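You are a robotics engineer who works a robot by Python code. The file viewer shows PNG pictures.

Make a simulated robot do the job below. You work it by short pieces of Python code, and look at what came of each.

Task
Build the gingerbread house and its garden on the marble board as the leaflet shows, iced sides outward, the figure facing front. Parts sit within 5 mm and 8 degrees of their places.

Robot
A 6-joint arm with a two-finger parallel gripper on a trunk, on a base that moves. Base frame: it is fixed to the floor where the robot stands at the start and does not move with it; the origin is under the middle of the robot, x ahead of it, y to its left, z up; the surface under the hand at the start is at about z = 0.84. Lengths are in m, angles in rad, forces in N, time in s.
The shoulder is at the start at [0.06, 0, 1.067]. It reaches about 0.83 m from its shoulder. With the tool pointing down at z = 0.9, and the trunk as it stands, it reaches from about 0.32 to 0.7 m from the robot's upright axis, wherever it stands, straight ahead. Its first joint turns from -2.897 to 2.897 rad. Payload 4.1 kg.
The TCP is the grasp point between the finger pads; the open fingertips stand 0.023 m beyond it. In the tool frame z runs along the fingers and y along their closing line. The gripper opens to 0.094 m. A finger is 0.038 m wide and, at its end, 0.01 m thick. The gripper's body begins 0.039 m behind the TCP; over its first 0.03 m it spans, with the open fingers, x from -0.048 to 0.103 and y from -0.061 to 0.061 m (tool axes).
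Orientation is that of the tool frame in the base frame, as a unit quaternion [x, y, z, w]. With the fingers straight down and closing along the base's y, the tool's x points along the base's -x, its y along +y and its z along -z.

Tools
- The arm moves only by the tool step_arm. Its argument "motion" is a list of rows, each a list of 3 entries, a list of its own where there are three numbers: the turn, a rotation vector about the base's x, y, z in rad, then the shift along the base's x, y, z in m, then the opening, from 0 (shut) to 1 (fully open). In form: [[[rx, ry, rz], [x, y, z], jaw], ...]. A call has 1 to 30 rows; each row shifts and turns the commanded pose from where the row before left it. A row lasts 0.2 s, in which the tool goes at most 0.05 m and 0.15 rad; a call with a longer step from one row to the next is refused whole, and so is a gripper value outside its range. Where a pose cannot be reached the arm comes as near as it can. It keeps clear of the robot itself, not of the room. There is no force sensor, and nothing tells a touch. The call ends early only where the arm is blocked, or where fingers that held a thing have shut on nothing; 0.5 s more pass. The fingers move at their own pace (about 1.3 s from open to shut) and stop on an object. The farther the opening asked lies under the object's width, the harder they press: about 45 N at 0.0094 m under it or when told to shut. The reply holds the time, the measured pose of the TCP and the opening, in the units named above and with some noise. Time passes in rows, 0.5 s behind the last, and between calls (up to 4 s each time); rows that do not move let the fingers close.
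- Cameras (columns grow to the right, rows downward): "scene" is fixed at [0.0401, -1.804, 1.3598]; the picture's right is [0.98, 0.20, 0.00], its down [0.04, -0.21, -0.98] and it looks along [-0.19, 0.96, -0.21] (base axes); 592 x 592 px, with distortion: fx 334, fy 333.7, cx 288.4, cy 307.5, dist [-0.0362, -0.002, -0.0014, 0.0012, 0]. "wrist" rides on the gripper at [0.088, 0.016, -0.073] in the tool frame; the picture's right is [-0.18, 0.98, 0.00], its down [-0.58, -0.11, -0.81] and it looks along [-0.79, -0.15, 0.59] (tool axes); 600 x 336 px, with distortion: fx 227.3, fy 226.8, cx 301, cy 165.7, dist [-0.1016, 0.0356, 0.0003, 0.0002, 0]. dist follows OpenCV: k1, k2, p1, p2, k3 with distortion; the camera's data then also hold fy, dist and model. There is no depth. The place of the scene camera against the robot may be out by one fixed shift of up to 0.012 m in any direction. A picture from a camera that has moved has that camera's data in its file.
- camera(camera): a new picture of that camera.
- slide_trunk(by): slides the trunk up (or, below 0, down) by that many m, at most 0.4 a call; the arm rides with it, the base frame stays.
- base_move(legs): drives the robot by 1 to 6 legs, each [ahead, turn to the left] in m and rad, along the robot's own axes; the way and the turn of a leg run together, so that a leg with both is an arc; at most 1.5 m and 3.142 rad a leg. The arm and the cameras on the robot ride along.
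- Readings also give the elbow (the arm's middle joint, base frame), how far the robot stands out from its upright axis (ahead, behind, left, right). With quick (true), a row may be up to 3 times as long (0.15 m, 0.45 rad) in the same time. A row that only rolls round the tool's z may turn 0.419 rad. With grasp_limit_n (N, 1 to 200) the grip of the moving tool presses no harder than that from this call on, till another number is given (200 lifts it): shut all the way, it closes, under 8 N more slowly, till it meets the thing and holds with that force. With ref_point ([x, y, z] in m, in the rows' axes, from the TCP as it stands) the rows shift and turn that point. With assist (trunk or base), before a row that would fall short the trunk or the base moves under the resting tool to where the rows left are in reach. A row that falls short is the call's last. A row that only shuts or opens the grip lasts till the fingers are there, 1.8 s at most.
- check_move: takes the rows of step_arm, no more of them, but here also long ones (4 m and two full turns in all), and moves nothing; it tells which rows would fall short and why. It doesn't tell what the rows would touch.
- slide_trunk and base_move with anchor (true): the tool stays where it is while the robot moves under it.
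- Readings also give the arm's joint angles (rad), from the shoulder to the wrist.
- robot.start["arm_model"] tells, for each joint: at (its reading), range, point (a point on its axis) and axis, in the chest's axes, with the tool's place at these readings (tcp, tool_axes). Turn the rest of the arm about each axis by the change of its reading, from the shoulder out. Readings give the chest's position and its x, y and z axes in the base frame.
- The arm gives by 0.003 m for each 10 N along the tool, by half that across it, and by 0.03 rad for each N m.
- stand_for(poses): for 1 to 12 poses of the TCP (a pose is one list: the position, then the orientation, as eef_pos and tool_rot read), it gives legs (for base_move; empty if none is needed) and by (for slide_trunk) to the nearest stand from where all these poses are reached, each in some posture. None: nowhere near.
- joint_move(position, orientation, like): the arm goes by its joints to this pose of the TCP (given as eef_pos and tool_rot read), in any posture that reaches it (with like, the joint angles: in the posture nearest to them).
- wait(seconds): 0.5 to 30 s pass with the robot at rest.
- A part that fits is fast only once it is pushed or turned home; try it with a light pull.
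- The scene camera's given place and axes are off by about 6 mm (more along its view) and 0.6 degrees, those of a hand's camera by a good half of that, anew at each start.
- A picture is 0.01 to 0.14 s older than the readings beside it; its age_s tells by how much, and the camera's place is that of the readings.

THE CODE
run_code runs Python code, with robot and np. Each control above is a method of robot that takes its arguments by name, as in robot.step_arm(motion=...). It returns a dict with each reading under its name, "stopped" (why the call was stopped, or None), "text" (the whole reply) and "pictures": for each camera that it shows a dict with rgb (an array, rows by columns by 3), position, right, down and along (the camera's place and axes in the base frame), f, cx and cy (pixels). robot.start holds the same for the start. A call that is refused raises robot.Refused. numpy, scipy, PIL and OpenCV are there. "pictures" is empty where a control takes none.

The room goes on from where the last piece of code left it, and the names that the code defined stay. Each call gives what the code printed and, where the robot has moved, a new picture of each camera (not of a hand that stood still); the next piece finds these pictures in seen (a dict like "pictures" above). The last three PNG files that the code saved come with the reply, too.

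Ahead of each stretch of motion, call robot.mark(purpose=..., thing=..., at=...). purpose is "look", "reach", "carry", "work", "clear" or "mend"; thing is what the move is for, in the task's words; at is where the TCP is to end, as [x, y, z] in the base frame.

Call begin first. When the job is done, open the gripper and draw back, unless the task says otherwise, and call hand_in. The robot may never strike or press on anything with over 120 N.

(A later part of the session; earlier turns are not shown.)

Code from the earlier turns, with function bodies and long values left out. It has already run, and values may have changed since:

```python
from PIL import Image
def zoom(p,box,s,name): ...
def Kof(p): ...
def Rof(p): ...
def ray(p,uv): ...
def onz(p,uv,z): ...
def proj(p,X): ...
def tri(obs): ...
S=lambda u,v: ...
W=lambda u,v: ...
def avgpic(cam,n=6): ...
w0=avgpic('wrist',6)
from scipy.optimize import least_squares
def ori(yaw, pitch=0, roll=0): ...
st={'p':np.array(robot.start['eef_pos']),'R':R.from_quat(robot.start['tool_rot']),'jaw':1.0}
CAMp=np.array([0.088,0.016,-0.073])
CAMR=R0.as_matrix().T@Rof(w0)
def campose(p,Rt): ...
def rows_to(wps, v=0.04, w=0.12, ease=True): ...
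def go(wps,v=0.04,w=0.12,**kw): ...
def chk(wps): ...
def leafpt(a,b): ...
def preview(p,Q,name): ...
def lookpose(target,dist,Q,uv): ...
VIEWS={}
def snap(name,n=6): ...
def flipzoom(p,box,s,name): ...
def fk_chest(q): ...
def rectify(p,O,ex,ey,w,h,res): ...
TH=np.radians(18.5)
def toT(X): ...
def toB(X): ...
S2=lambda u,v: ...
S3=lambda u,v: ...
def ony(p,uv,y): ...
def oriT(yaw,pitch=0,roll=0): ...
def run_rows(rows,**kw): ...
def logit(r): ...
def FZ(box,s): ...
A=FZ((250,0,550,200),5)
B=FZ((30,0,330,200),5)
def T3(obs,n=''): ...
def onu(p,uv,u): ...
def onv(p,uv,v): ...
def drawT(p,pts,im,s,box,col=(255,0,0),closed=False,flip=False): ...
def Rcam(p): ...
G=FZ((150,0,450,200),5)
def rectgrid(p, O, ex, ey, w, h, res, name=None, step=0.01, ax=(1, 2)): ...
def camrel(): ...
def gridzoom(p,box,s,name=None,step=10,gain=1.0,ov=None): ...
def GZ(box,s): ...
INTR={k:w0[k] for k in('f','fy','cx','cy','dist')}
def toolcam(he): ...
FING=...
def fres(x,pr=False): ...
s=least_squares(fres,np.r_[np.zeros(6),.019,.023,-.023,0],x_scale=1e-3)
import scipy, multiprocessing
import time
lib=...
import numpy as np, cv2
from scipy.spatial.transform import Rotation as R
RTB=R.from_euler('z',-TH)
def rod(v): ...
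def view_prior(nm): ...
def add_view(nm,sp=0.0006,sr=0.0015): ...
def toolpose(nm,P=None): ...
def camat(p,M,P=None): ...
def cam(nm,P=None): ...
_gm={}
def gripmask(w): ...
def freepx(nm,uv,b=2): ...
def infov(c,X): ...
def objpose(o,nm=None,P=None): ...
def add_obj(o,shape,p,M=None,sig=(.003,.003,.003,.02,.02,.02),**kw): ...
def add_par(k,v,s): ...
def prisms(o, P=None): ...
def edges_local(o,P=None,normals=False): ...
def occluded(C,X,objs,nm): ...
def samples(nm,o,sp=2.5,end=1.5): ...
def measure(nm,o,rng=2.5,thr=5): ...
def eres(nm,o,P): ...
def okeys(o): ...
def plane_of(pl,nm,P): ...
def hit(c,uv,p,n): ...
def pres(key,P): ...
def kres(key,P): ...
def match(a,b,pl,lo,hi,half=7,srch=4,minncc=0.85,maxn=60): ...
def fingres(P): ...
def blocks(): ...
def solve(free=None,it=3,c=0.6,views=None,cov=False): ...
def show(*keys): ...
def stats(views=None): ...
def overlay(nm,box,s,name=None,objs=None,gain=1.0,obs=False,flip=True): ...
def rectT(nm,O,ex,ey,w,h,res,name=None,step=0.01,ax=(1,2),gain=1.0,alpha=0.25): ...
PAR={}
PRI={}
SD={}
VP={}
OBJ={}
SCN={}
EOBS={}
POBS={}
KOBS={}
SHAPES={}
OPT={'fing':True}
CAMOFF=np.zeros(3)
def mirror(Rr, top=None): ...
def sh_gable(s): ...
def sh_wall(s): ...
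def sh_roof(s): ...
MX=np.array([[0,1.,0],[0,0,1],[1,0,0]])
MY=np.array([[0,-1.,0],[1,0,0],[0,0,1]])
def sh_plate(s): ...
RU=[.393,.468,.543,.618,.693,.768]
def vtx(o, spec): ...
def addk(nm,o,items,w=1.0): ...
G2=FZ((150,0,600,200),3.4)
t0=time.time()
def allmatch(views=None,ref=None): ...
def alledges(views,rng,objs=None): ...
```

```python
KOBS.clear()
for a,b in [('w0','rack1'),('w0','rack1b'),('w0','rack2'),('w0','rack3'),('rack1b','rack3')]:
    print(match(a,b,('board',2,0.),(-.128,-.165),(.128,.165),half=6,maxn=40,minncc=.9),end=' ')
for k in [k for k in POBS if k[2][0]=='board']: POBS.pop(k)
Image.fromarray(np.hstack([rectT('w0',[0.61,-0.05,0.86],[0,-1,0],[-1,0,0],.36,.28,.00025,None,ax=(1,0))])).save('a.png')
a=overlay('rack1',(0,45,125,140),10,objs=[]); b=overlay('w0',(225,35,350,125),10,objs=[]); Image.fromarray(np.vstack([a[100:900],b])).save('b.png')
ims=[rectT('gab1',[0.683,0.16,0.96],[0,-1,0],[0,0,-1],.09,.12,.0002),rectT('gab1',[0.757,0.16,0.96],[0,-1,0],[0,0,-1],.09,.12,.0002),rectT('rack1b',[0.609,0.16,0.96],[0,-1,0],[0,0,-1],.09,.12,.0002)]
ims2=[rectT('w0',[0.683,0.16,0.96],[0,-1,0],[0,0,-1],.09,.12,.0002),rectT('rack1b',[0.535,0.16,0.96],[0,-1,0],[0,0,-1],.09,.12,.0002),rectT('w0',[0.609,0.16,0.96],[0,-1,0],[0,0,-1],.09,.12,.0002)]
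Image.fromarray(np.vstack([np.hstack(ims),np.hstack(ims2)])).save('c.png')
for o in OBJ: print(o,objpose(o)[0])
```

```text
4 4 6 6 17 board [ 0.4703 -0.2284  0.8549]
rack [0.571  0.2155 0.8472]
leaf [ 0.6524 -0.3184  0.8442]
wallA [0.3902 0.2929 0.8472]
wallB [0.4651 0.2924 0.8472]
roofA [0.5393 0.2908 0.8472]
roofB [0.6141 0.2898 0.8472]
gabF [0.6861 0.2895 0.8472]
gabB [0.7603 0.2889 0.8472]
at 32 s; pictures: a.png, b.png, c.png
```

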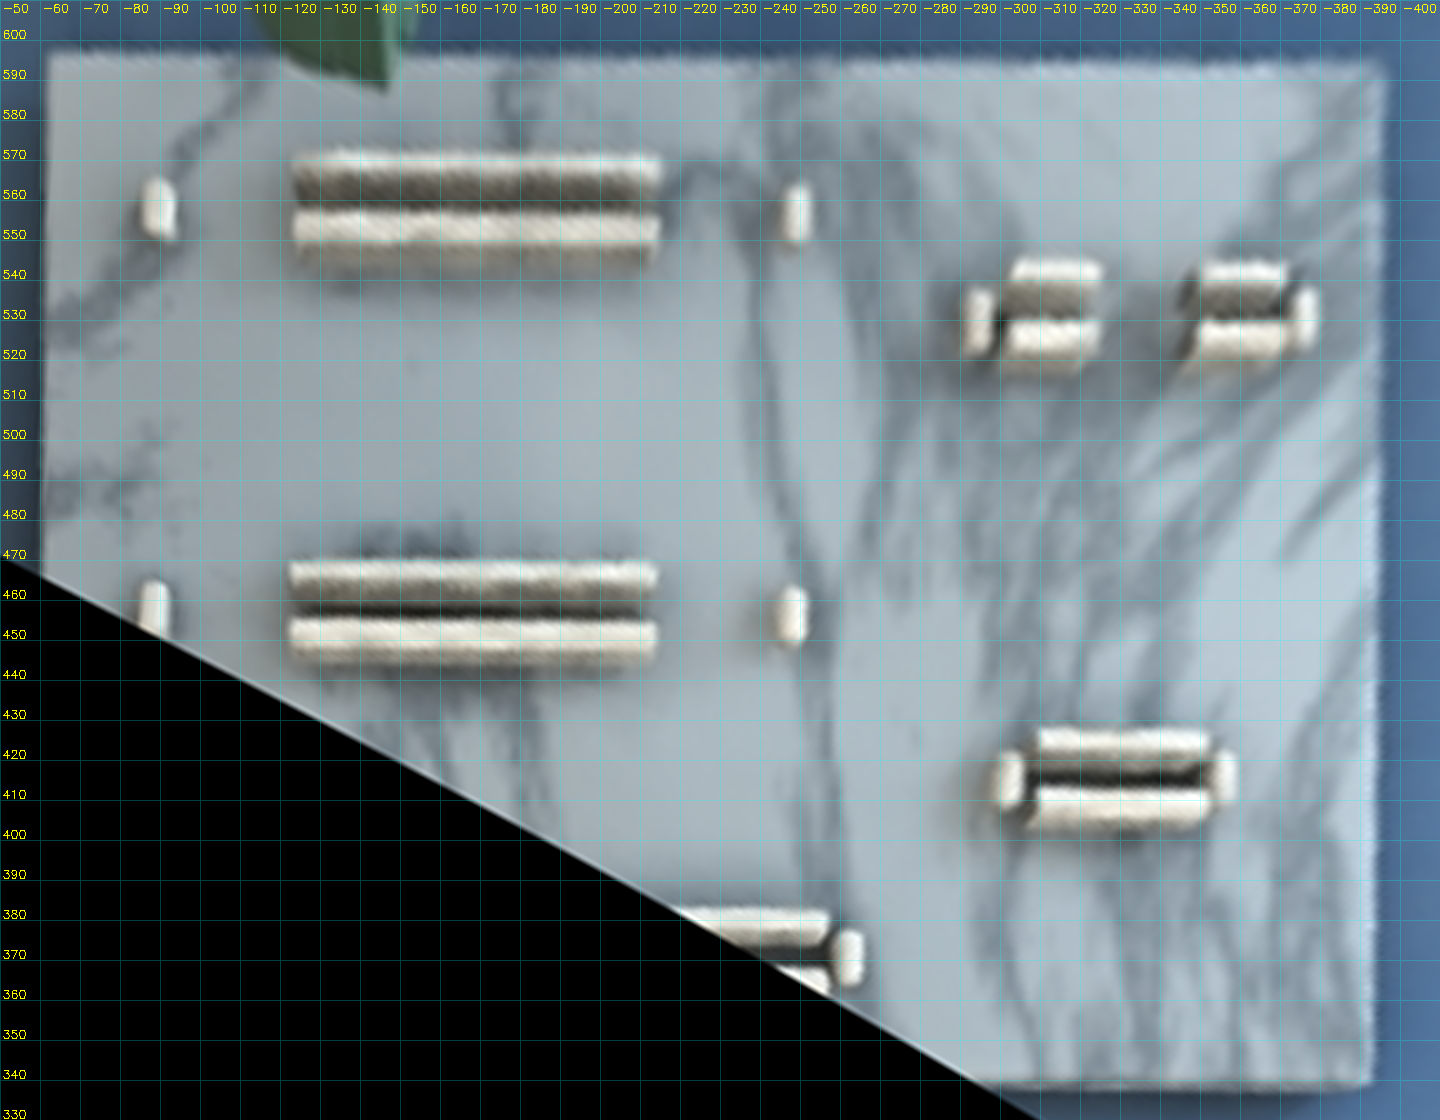

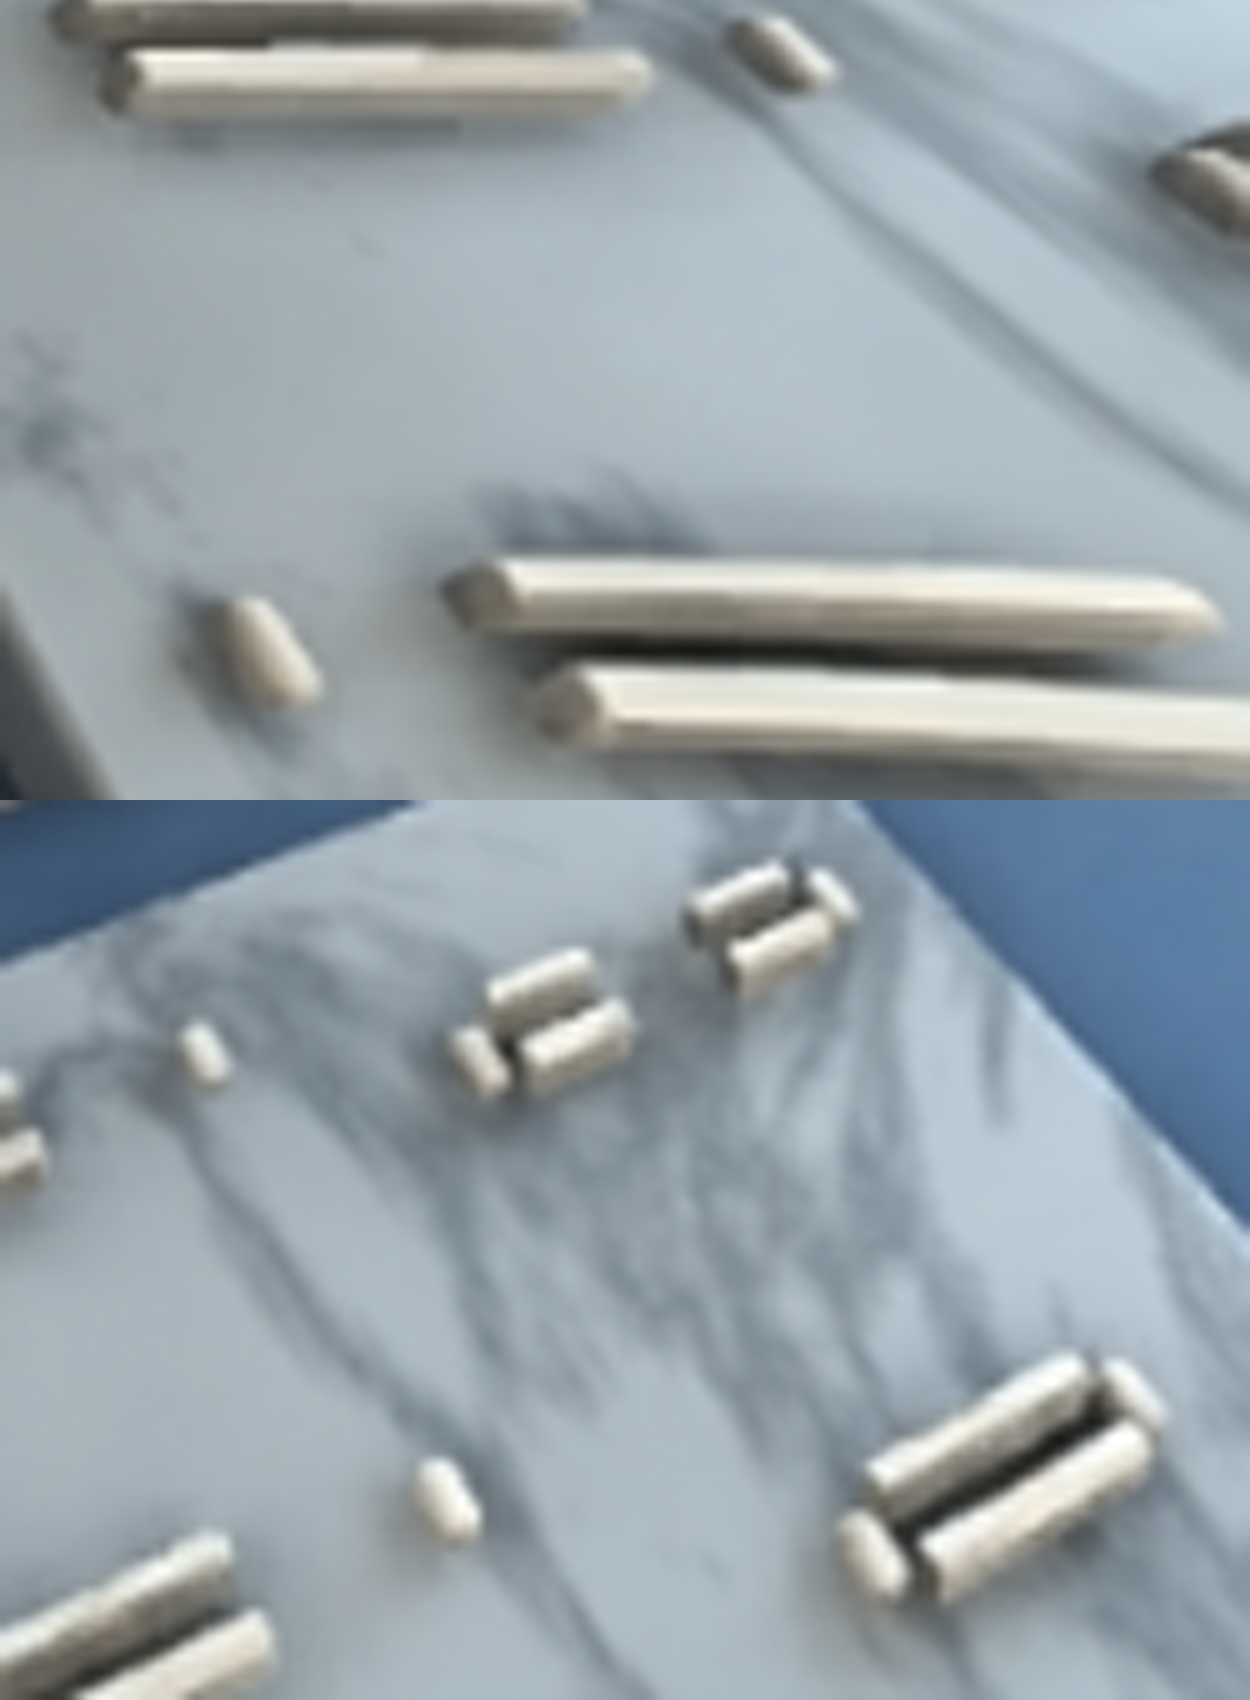

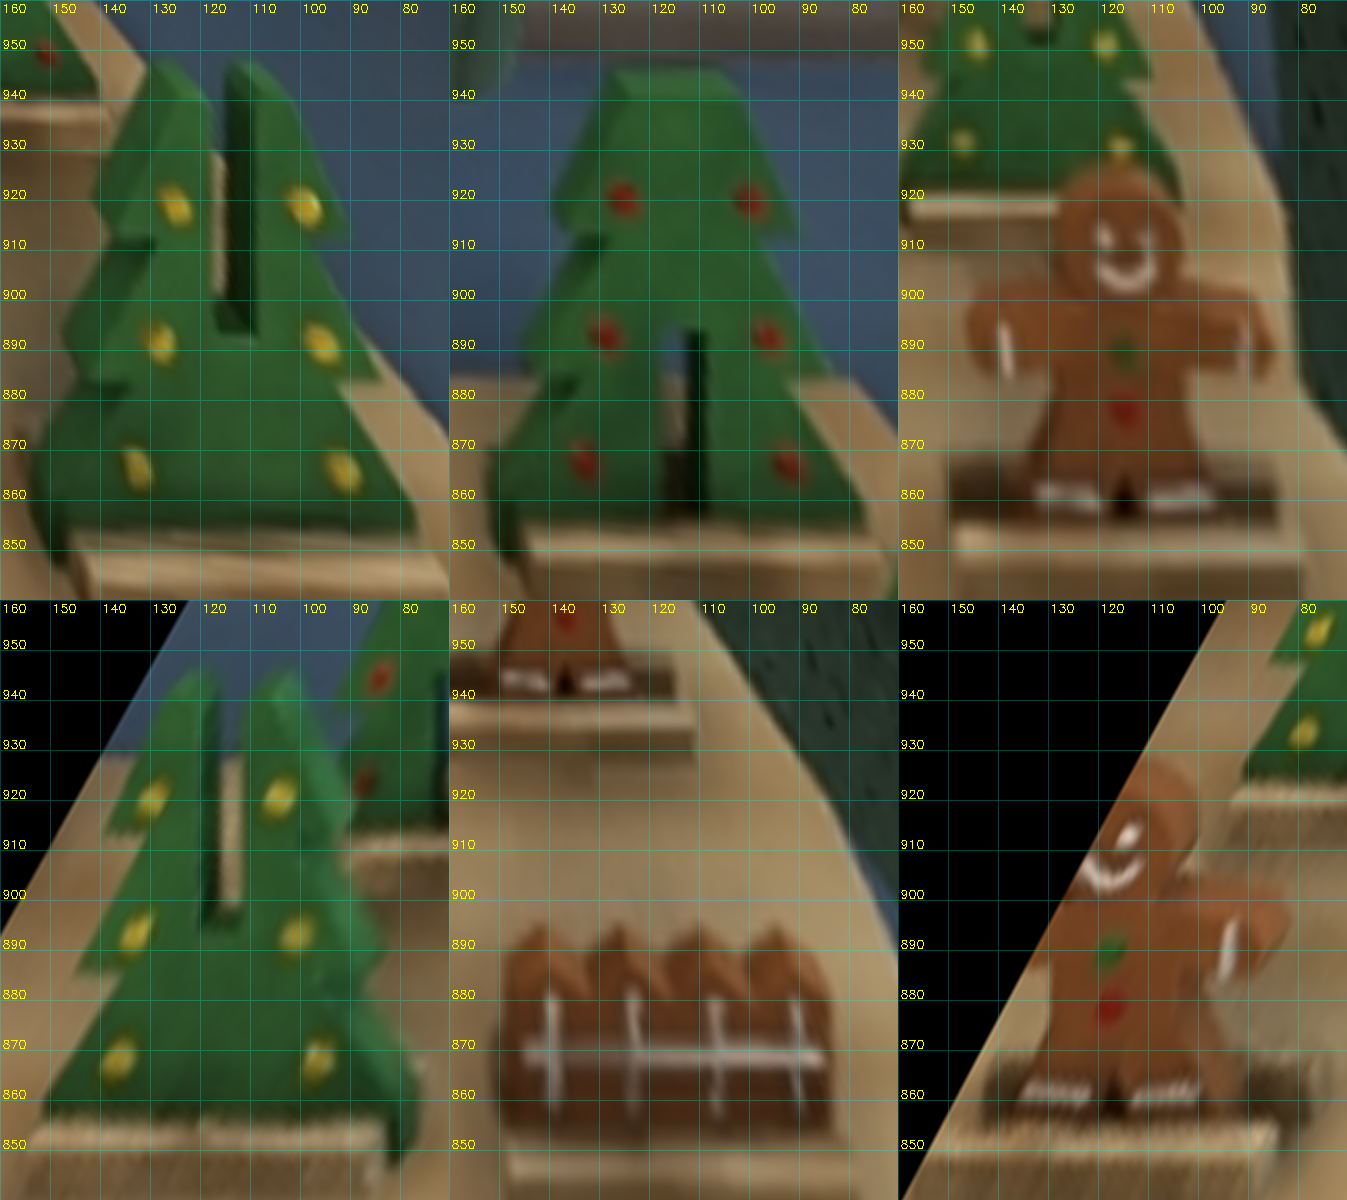

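```python
def railsec(c,r,h): return [(c+r,0)]+[(c+r*np.cos(a),h-r+r*np.sin(a)) for a in np.linspace(0,np.pi,9)]+[(c-r,0)]
def circ(c,z,r,n=14): return [(c+r*np.cos(a),z+r*np.sin(a)) for a in np.arange(n)*2*np.pi/n]
def sh_slot(s):
    g,r,h,L,e,zs,rs=s[:7]; pr=[]
    segs=[(0,L)] if len(s)==7 else [((L+s[7])/2,(L-s[7])/2),(-(L+s[7])/2,(L-s[7])/2)]
    for c,hl in segs:
        for sg in(-1,1): pr.append(([railsec(sg*g,r,h)],hl,np.array([0,c,0]),MY))
    for sg in(-1,1): pr.append(([circ(sg*e,zs,rs)],0.0042,np.zeros(3),np.eye(3)))
    return {'prisms':pr}
for k in('slotG','slotT','slotM','slotF'): SHAPES[k]=sh_slot
sg=np.array([.0005,.0004,.0015,.002,.002,.001,.0004])
add_par('s_slotG',[.0075,.0035,.0105,.0455,.080,.0035,.0035],sg); add_par('s_slotT',[.0075,.0035,.0105,.034,.041,.0035,.0035,.012],np.r_[sg,.002])
add_par('s_slotM',[.0075,.0035,.0105,.021,.027,.0035,.0035],sg); add_par('s_slotF',[.0075,.0035,.0105,.030,.037,.0035,.0035],sg)
def local(par,X):
    p,M=objpose(par); return (np.array(X)-p)@M
zb=objpose('board')[0][2]
for o,sh,u,v in(('sB','slotG',.5582,-.1692),('sF','slotG',.4573,-.1682),('sT','slotT',.531,-.336),('sM','slotM',.4152,-.3295),('sR','slotF',.3712,-.225)):
    add_obj(o,sh,local('board',[u,v,zb]),sig=(.002,.002,1e-6,1e-6,1e-6,1e-6),parent='board')
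def tree_side(s):
    W,h0,a1,h1,b1,a2,h2,b2,a3,H=s[:10]
    return [(W,0),(W,h0),(a1,h1),(b1,h1),(a2,h2),(b2,h2),(a3,H)]
def sh_tree1(s): return [mirror(tree_side(s)+[(s[10]+s[12],s[9]),(s[10],s[9]-s[13]),(s[10],s[11])])]
def sh_tree2(s): return [mirror([(s[10],s[11]),(s[10],0)]+tree_side(s))]
def sh_fence(s):
    W,h,H=s; return [mirror([(W,0),(W,h),(.75*W,H),(.5*W,h),(.25*W,H)],(0,h))]
def sh_man(s):
    W,wz,ww,aw,a0,a1,hz,hr=s
    return [mirror([(0.0005,.017),(.004,0),(W,0),(W,.008),(ww,wz),(ww,a0),(aw-.003,a0),(aw,a0+.004),(aw,a1-.004),(aw-.003,a1),(.008,a1)]+[(hr*np.cos(a),hz+hr*np.sin(a)) for a in np.radians([-30,0,25,50,75])])]
SHAPES.update(tree1=sh_tree1,tree2=sh_tree2,fence=sh_fence,man=sh_man)
tb=[.036,.011,.020,.037,.029,.0145,.0655,.0225,.0105,.094,.0043,.047]
add_par('s_tree1',tb+[.002,.004],.002); add_par('s_tree2',tb,.002); add_par('s_fence',[.032,.033,.040],.002); add_par('s_man',[.0215,.030,.013,.030,.038,.052,.063,.012],.002)
zr=objpose('rack')[0][2]
for o,sh,u,v in(('fenA','fence',.4645,.1175),('fenB','fence',.5385,.1168),('man','man',.6123,.116),('tree1','tree1',.6861,.115),('tree2','tree2',.760,.114)):
    add_obj(o,sh,local('rack',[u,v,zr]),sig=(.002,.003,1e-6,1e-6,.02,.01),parent='rack')
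for nm in VIEWS: SCN[nm]=list(OBJ)
for rng in (3,2,1.5):
    alledges(VIEWS,rng); solve(it=2,c=rng/4)
show(*[k for k in PAR if not k.startswith('v_')])
for o in OBJ: print(o,objpose(o)[0])
a=overlay('rack1',(0,45,125,140),10); b=overlay('w0',(225,35,350,125),10); Image.fromarray(np.vstack([a[100:900],b])).save('b.png')
overlay('gab1',(100,0,400,150),5,'a.png');
```

```text
he [ 5.53  0.46 -0.94 -7.56 -4.61 -4.73] +- [0.48 0.18 0.74 0.81 1.62 1.05]
        intr [ 0.23  0.18 -3.03  0.31  0.05  0.16] +- [1.55 0.88 1.01 1.72 1.15 0.51]
        fing [ 18.48  23.12 -28.22   0.82] +- [0.2  0.61 0.65 0.16]
           t [6.66] +- [0.05]
     s_gable [ 74.45 136.1   85.34  50.9   59.54  40.47  69.23  56.4   34.58  46.05  13.86   2.19] +- [0.18 0.4  0.41 0.16 0.23 0.49 0.72 0.57 0.22 0.27 0.22 0.27]
      s_wall [75.07 73.88 46.29 54.98 38.44] +- [0.3  0.77 0.37 0.3  0.92]
      s_roof [74.21 99.4  45.04 54.46 51.77 65.73] +- [0.24 0.29 0.4  0.31 0.52 0.74]
     s_board [129.56 169.55  13.79] +- [0.26 0.25 0.25]
      s_rack [222.94 164.5    7.24] +- [0.84 0.21 0.48]
      s_leaf [210.73 301.52] +- [0.28 0.45]
     o_board [-2.76  6.52  4.51  0.    0.   -9.7 ] +- [0.63 0.51 0.82 0.   0.   1.29]
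      o_rack [-1.16  5.6   4.22  0.    0.   -8.48] +- [0.92 0.33 0.84 0.   0.   1.12]
      o_leaf [-9.69 11.72  3.59  2.28 -1.93 -5.32] +- [0.89 0.51 0.63 0.87 1.82 1.29]
     o_wallA [-2.32 -3.9   0.    0.    1.46 -0.04] +- [0.94 0.51 0.   0.   5.28 1.53]
     o_wallB [-2.29 -2.75  0.    0.   -7.   -0.23] +- [0.85 0.27 0.   0.   4.39 1.61]
     o_roofA [-3.18 -2.65  0.    0.   -9.14 -4.33] +- [0.84 0.28 0.   0.   2.78 2.91]
     o_roofB [ -3.52  -2.23   0.     0.   -17.23   1.35] +- [0.85 0.28 0.   0.   2.41 2.38]
      o_gabF [-7.02 -0.79  0.    0.    7.11  0.26] +- [0.83 0.19 0.   0.   1.96 1.84]
      o_gabB [-7.73  0.27  0.    0.    0.3  -3.67] +- [0.86 0.22 0.   0.   2.58 2.86]
     s_slotG [ 6.88  3.07 10.57 43.79 80.22  2.72  3.25] +- [0.09 0.21 0.76 0.67 0.35 0.5  0.21]
     s_slotT [ 7.35  3.51 10.69 33.64 40.26  3.35  3.63 11.67] +- [0.26 0.34 1.02 1.32 0.93 0.83 0.35 1.5 ]
     s_slotM [ 7.21  3.56 10.71 21.31 26.62  3.53  3.41] +- [0.21 0.29 1.23 1.57 0.76 0.97 0.35]
     s_slotF [ 7.4   3.61 10.71 30.   37.22  3.52  3.52] +- [0.34 0.28 1.37 2.   1.45 1.   0.33]
        o_sB [ 0.55 -0.18  0.    0.    0.    0.  ] +- [0.52 0.57 0.   0.   0.   0.  ]
        o_sF [ 0.22 -0.13  0.    0.    0.    0.  ] +- [0.33 0.49 0.   0.   0.   0.  ]
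        o_sT [ 0.23 -0.03  0.    0.    0.    0.  ] +- [0.57 0.92 0.   0.   0.   0.  ]
        o_sM [ 0.19 -0.09  0.    0.    0.    0.  ] +- [0.4  0.84 0.   0.   0.   0.  ]
        o_sR [ 0.11 -0.22  0.    0.    0.    0.  ] +- [0.49 1.45 0.   0.   0.   0.  ]
     s_tree1 [35.77 10.6  18.94 36.8  29.1  14.3  65.93 23.21 10.5  94.86  4.31 46.43  1.76  3.74] +- [0.43 1.26 0.93 0.47 0.52 0.63 0.53 0.4  0.49 0.62 0.18 0.71 0.79 1.89]
     s_tree2 [35.96 11.34 19.92 37.29 29.2  14.33 65.92 23.31 10.7  94.35  4.73 47.16] +- [0.58 1.46 0.86 0.68 0.75 0.7  0.62 0.5  0.52 0.59 0.28 0.99]
     s_fence [32.16 33.13 39.48] +- [0.18 0.74 0.79]
       s_man [20.46 29.62 12.9  30.35 38.39 49.91 63.19 12.34] +- [0.64 1.63 0.47 0.82 0.7  0.67 1.01 0.44]
      o_fenA [-2.1  -1.13  0.    0.   17.    4.64] +- [0.85 0.27 0.   0.   9.07 4.7 ]
      o_fenB [  0.5   -1.33   0.     0.   -43.68   1.82] +- [ 0.84  0.27  0.    0.   11.93  5.92]
       o_man [ -0.01  -0.74   0.     0.   -13.95  -0.95] +- [ 0.86  0.3   0.    0.   12.63  7.74]
     o_tree1 [  1.22  -0.57   0.     0.   -25.94   1.3 ] +- [0.83 0.25 0.   0.   4.36 5.36]
     o_tree2 [  0.47  -0.35   0.     0.   -12.48  -0.64] +- [0.86 0.28 0.   0.   6.74 7.08]
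board [ 0.4702 -0.2285  0.8545]
rack [0.5708 0.2156 0.8472]
leaf [ 0.6524 -0.3183  0.844 ]
wallA [0.3902 0.2932 0.8472]
wallB [0.4652 0.2927 0.8472]
roofA [0.5393 0.2912 0.8472]
roofB [0.614  0.29   0.8472]
gabF [0.6855 0.2898 0.8472]
gabB [0.7597 0.2893 0.8472]
sB [ 0.5587 -0.1694  0.8545]
sF [ 0.4574 -0.1684  0.8545]
sT [ 0.5312 -0.3361  0.8545]
sM [ 0.4154 -0.3297  0.8545]
sR [ 0.3712 -0.2253  0.8545]
fenA [0.4624 0.1164 0.8472]
fenB [0.539  0.1155 0.8472]
man [0.6123 0.1154 0.8472]
tree1 [0.6873 0.1147 0.8472]
tree2 [0.7605 0.114  0.8472]
at 32 s; pictures: b.png, a.png
```

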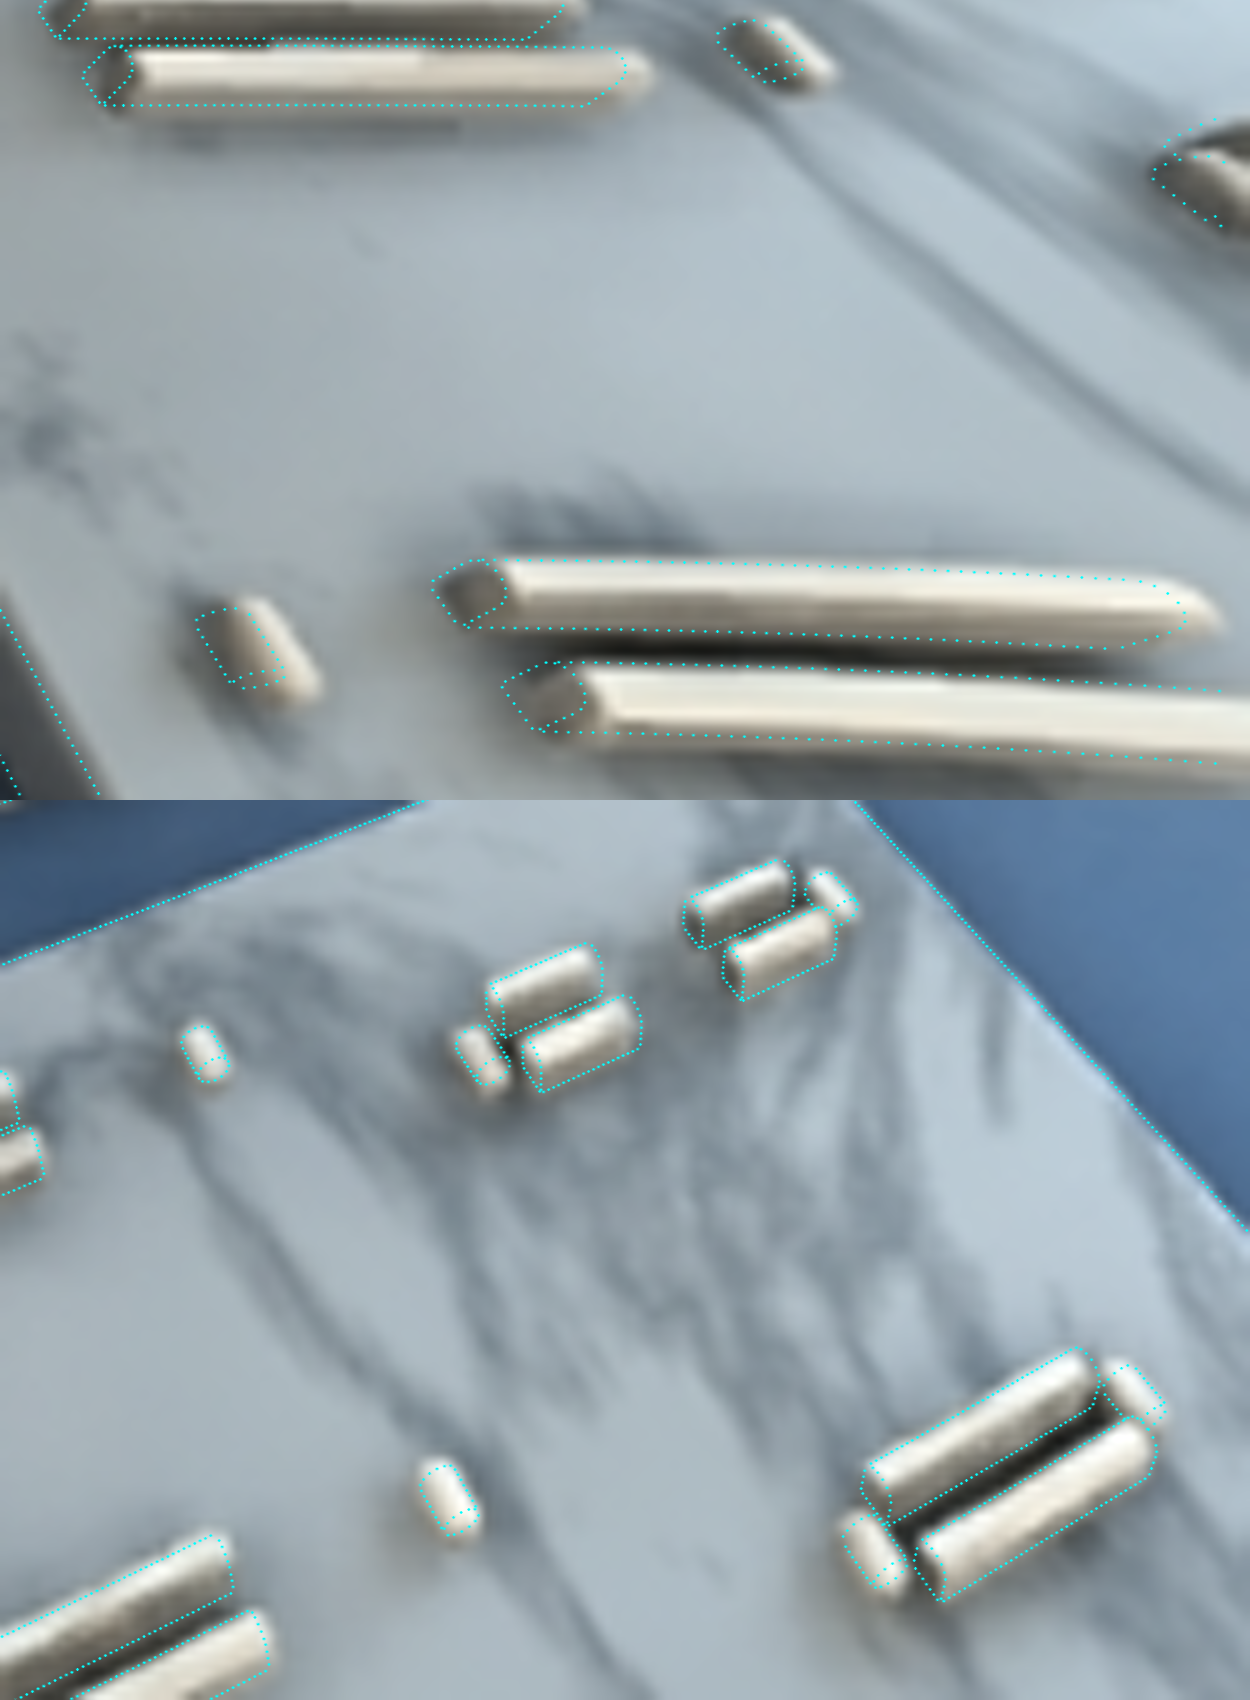

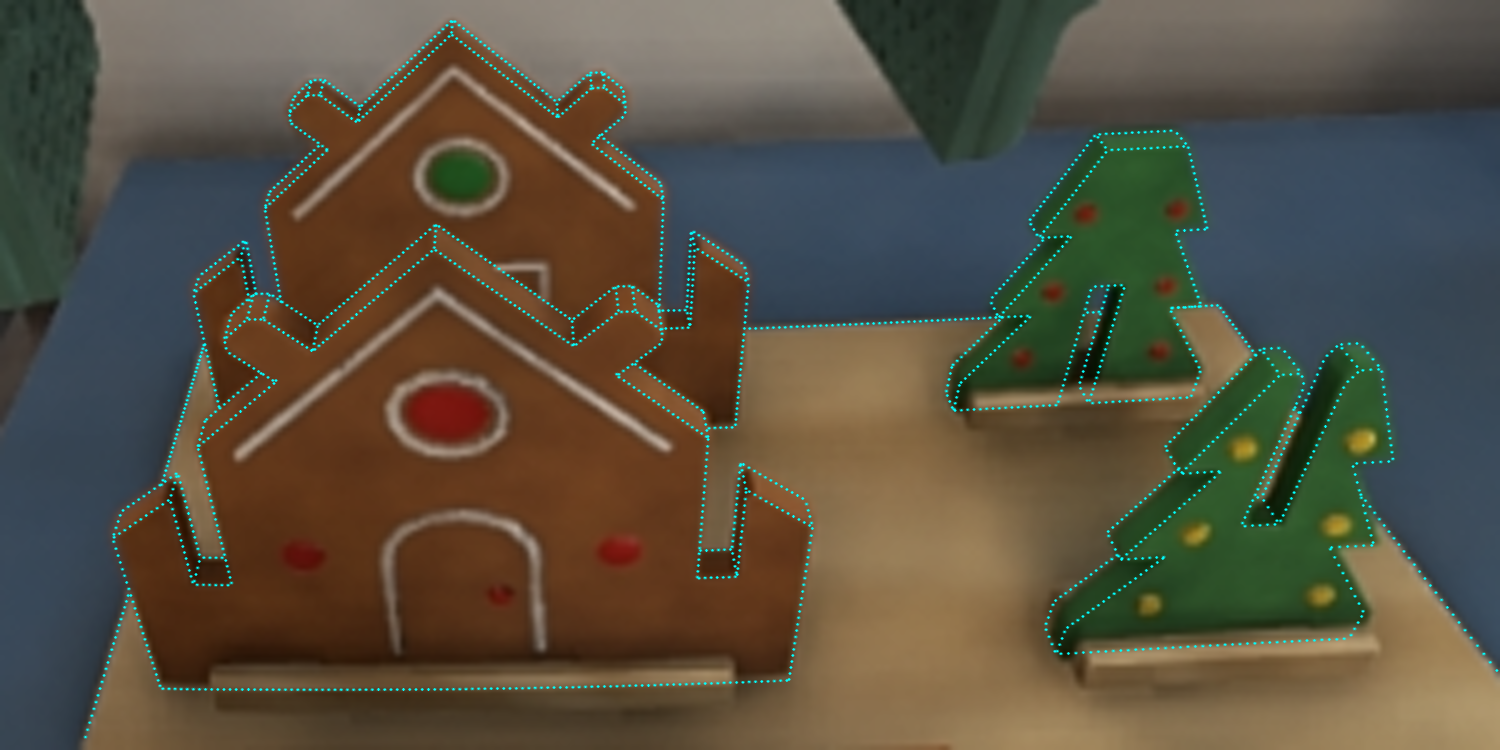

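```python
def truecmd(nm):
    p,M=toolpose(nm); v=VIEWS[nm]
    return p-toT(v['cmd_p']),(R.from_matrix(M)*(RTB*v['cmd_R']).inv()).as_rotvec()
for nm in VIEWS: a,b=truecmd(nm); print(nm,np.round(a*1e3,2),np.round(b*1e3,1))
offs=np.mean([truecmd(n)[0] for n in('gab1','gab2')],0); st['p']=st['p']+toB(offs); print(offs)
def goT(wps,v=0.045,w=0.14,**kw):
    W_=[(None if x[0] is None else toB(x[0]),None if x[1] is None else RTB.inv()*R.from_matrix(x[1]))+tuple(x[2:]) for x in wps]
    return go(W_,v,w,**kw)
def MT(yaw,pitch=0,roll=0): return ori(yaw,pitch,roll).as_matrix()
def mark(purpose,thing,at): robot.mark(purpose=purpose,thing=thing,at=[round(float(x),4) for x in toB(at)])
def grip(j,**kw): return run_rows([[[0,0,0],[0,0,0],j]],**kw)
def yawof(M): return np.degrees(np.arctan2(-M[0,1],M[1,1]))
p,M=objpose('gabB'); G0=p+M@[0,0,0.128]; print(G0,yawof(M))
mark('reach','back gable',G0)
r=goT([(G0+[0,0,0.03],MT(90+yawof(M)),0.3,0.03),(G0,None,0.3,0.016)])
p=snap('gab3')
def newview(nm,objs=None,n=6,rngs=(3,2,1.5),free=(),take=True):
    if take: snap(nm,n)
    add_view(nm); SCN[nm]=list(CUR if objs is None else objs)
    for rng in rngs:
        alledges([nm],rng); solve(['v_'+nm]+list(free),it=2,c=rng/4)
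    a,b=truecmd(nm); print(nm,'true-cmd mm',np.round(a*1e3,2),'mrad',np.round(b*1e3,1)); show('v_'+nm,*free)
CUR=list(OBJ)
for o in('sB','sF','sT','sM','sR'):
    OBJ[o]['nofit']=True
    for k in [k for k in EOBS if k[1]==o]: EOBS.pop(k)
newview('gab3',take=False)
overlay('gab3',(150,0,600,220),3.3,'a.png');
p,M=toolpose('gab3'); q,N=objpose('gabB'); print((q+N@[0,0,.128]-p)@M, M.T@N)
```

```text
w0 [0.76 1.52 0.34] [ 0.3 -1.1  0.5]
leaf1 [-0.94  2.37 -0.04] [ 3.5  4.1 -0.6]
leaf2 [-0.75  2.21  0.48] [-3.3 -4.1 -1.6]
rack1 [ 0.28  1.02 -0.43] [2.3 0.8 1.2]
rack1b [0.68 0.95 0.02] [-0.3  0.2  1.7]
rack2 [ 0.87  1.07 -1.05] [-0.4  0.3  1.4]
rack3 [ 1.06 -1.72 -0.53] [-0.7 -2.7 -6. ]
gab1 [0.35 0.77 0.95] [-0.8  1.7  0.2]
gab2 [0.66 0.75 0.83] [2.1 0.2 0.9]
[0.0005 0.0008 0.0009]
[0.7598 0.2893 0.9752] -0.6965879203093475
t 33.5 cmdT [0.7598 0.2893 0.9752] meas-cmd mm(T) [-0.5 -0.8  1.2] rot err deg [ 0.16 -0.03  0.27] grip 0.0286 chest [0.0623, 0.127, 1.1509] q [-0.307, 1.171, 0.0, 0.766, 0.002, 1.204, -1.26]
gab3 true-cmd mm [-0.12  0.27  0.31] mrad [ 1.6 -0.3  4.5]
      v_gab3 [ 0.33  0.59 -0.43  0.06 -0.87  0.03] +- [0.04 0.08 0.06 0.86 0.46 0.47]
[ 0.0003 -0.0001  0.0003] [[ 0.0045 -1.     -0.0016]
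 [-1.     -0.0045 -0.0006]
 [ 0.0006  0.0016 -1.    ]]
at 33 s; pictures: scene, wrist, a.png
```

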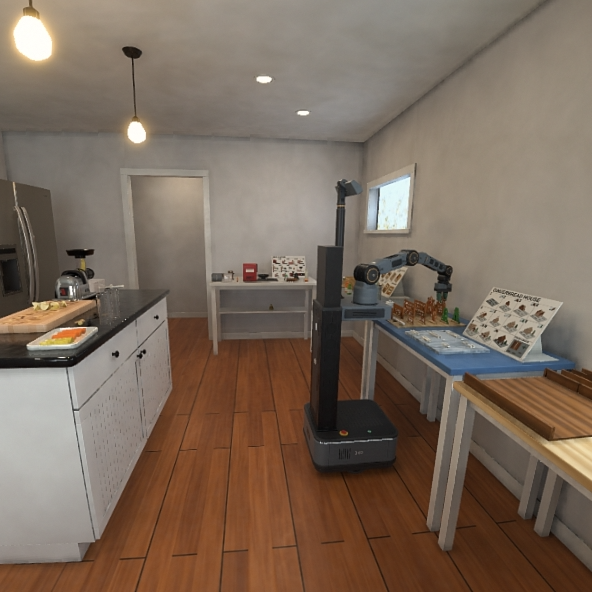

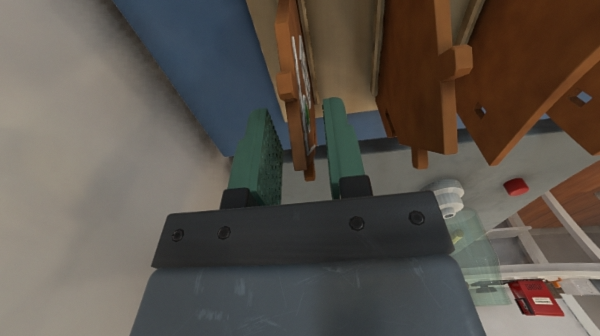

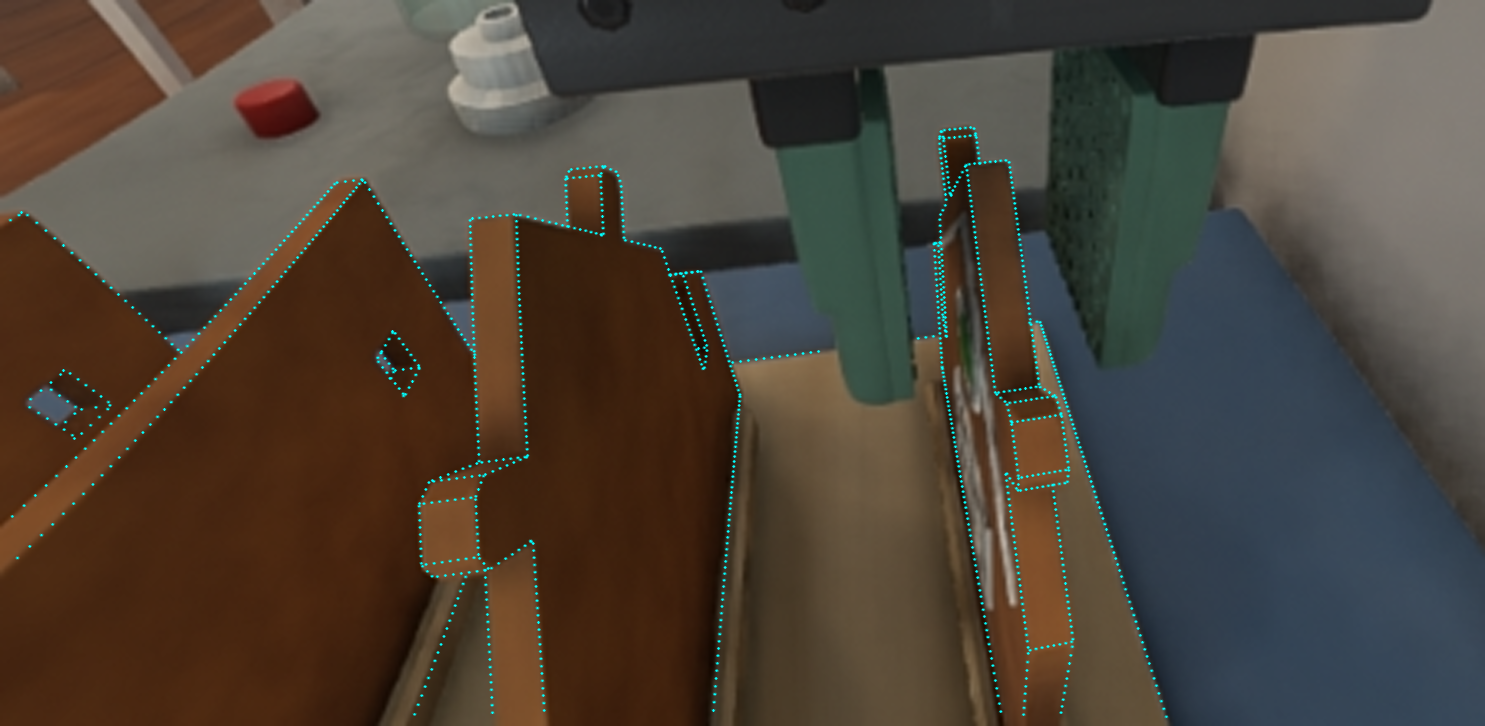

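```python
def flow_rows(wps,v=0.048,w=0.146,sm=1.5):
    # wps in table frame: (p, M, jaw[, speed per row]); corners are rounded
    p,Q,j=st['p'],st['R'],st['jaw']; segs=[];T=0
    for x in wps:
        p1=p if x[0] is None else toB(x[0]); Q1=Q if x[1] is None else RTB.inv()*R.from_matrix(x[1]); j=j if x[2] is None else x[2]
        rv=(Q1*Q.inv()).as_rotvec(); d=p1-p; n=max(np.linalg.norm(d)/(x[3] if len(x)>3 else v),np.linalg.norm(rv)/w,0.3)
        segs.append((T,n,d,rv,j)); T+=n; p,Q=p1,Q1
    N=int(np.ceil(T+sm-1e-6)); rows=[]; pp,QQ=st['p'],st['R']
    for i in range(1,N+1):
        t=(T+sm)*i/N; ts=t-sm*np.linspace(0,1,21); a=st['p'].copy(); b=st['R']; jj=segs[0][4]
        for t0,n,d,rv,j in segs:
            f=np.clip((ts-t0)/n,0,1).mean(); a=a+f*d; b=R.from_rotvec(f*rv)*b
            if t-sm/2-0.5>t0 or i==N: jj=j
        rows.append([(b*QQ.inv()).as_rotvec().tolist(),(a-pp).tolist(),float(jj)]); pp,QQ=a,b
    return rows
def flow(wps,v=0.048,w=0.146,sm=1.5,check=True,**kw):
    rows=flow_rows(wps,v,w,sm)
    if check:
        t=robot.check_move(motion=rows[:30])['text']
        if 'every row' not in t: print(len(rows),t); raise RuntimeError('unreachable')
    return run_rows(rows,**kw)
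def hold(o,nm,new=None,sig=(.0005,.0004,.0004,.003,.01,.01)):
    # part o becomes a held object, squared to the pads
    new=new or o+'_h'; tp,tM=toolpose(nm); p,M=objpose(o); pl=(p-tp)@tM; Ml=tM.T@M
    n=Ml[:,0]; tgt=np.array([0,np.sign(n[1]),0]); Rr=rod(np.cross(n,tgt)); c=(pl@n)*n
    add_obj(new,OBJ[o]['shape'],Rr@(pl-c),Rr@Ml,sig=sig,held=True); CUR.remove(o); CUR.append(new); return new
def toolfor(h,p,M):
    d=PAR['o_'+h]; pl=OBJ[h]['p']+OBJ[h]['M']@d[:3]; Ml=OBJ[h]['M']@rod(d[3:]); tM=M@Ml.T; return np.array(p)-tM@pl,tM
def Rz(a): return rod([0,0,np.radians(a)])
solve(it=2,c=0.4)
r=grip(0,grasp_limit_n=20)
h=hold('gabB','gab3'); newview('gab4',free=['o_'+h]); overlay('gab4',(150,0,600,220),3.3,'a.png')
```

```text
t 35.2 cmdT [0.7598 0.2893 0.9752] meas-cmd mm(T) [-0.9 -0.3  0.9] rot err deg [ 0.07 -0.09  0.18] grip 0.0064 chest [0.0622, 0.1269, 1.151] q [-0.309, 1.169, 0.0, 0.768, 0.0, 1.203, -1.258]
gab4 true-cmd mm [-0.39  0.5   0.28] mrad [ 0.8 -1.1  4.1]
      v_gab4 [ 0.41  0.18 -0.6  -0.34 -0.59  1.38] +- [0.07 0.13 0.08 0.84 0.56 0.53]
    o_gabB_h [ 0.6  -0.13  0.04  0.51 -3.67 -7.2 ] +- [0.11 0.31 0.35 2.27 1.85 3.49]
at 35 s; pictures: scene, wrist, a.png
```

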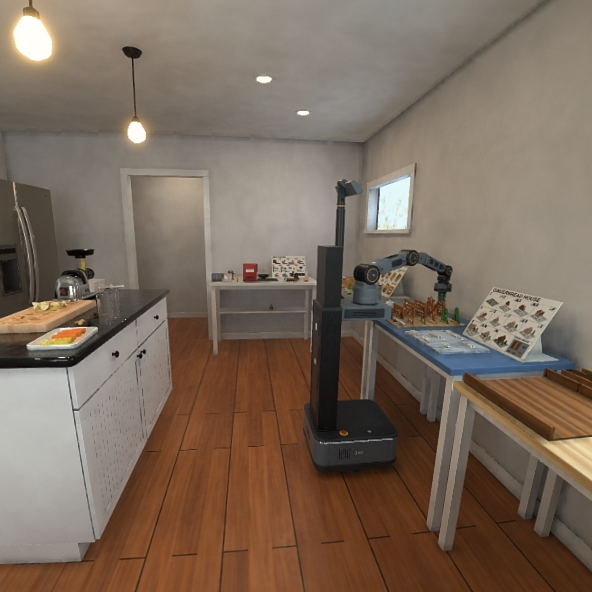

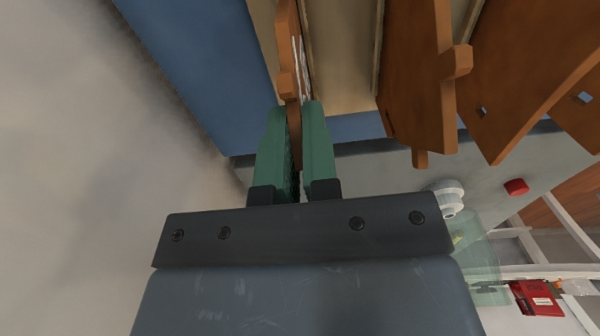

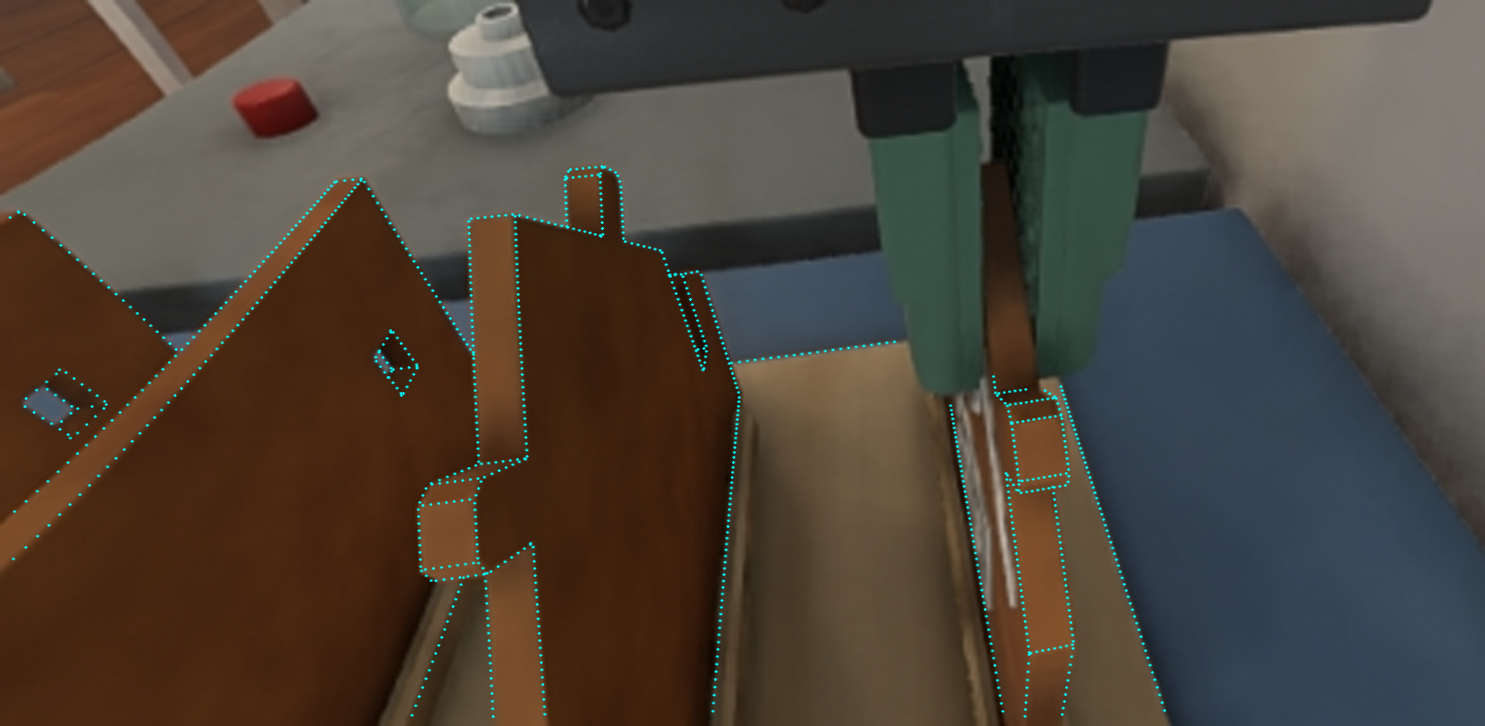

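```python
EOBS.pop(('gab4',h)); SCN['gab4'].remove(h); SCN['gab4'].append('gabB')
ps,Ms=objpose('sB'); tp,tM=toolfor(h,ps,Ms@Rz(180)); print(tp,yawof(tM))
mark('carry','back gable',tp)
tM=MT(-90+yawof(Ms))
wps=[(G0+[0,0,0.025],None,0,0.025),([0.752,0.275,1.13],MT(80),0),([0.64,0.07,1.12],MT(-5),0),(tp+[0,0,0.05],tM,0),(tp+[0,0,0.028],tM,0,0.022)]
print(len(flow_rows(wps)))
r=flow(wps)
newview('gB5',free=['o_'+h]); overlay('gB5',(100,0,600,220),3,'a.png'); overlay('gB5',(230,0,450,130),7,'b.png');
```

```text
[ 0.5582 -0.1698  0.9829] -90.18267620363204
27
t 40.9 cmdT [ 0.5582 -0.1698  1.0109] meas-cmd mm(T) [-0.   0.  -0.2] rot err deg [0.09 0.07 0.07] grip 0.0062 chest [0.0624, 0.1269, 1.151] q [0.593, 0.609, 0.0, 1.695, 0.002, 0.84, 0.984]
gB5 true-cmd mm [ 0.48 -0.62  0.18] mrad [ 1.2 -1.  -0.5]
       v_gB5 [ 0.38 -0.3   0.02 -0.55 -0.2   0.17] +- [0.21 0.45 0.19 0.95 0.85 0.68]
    o_gabB_h [-0.19 -0.15 -0.13  1.43  1.6   2.65] +- [0.1  0.29 0.35 2.28 1.6  2.87]
at 41 s; pictures: scene, wrist, a.png, b.png
```

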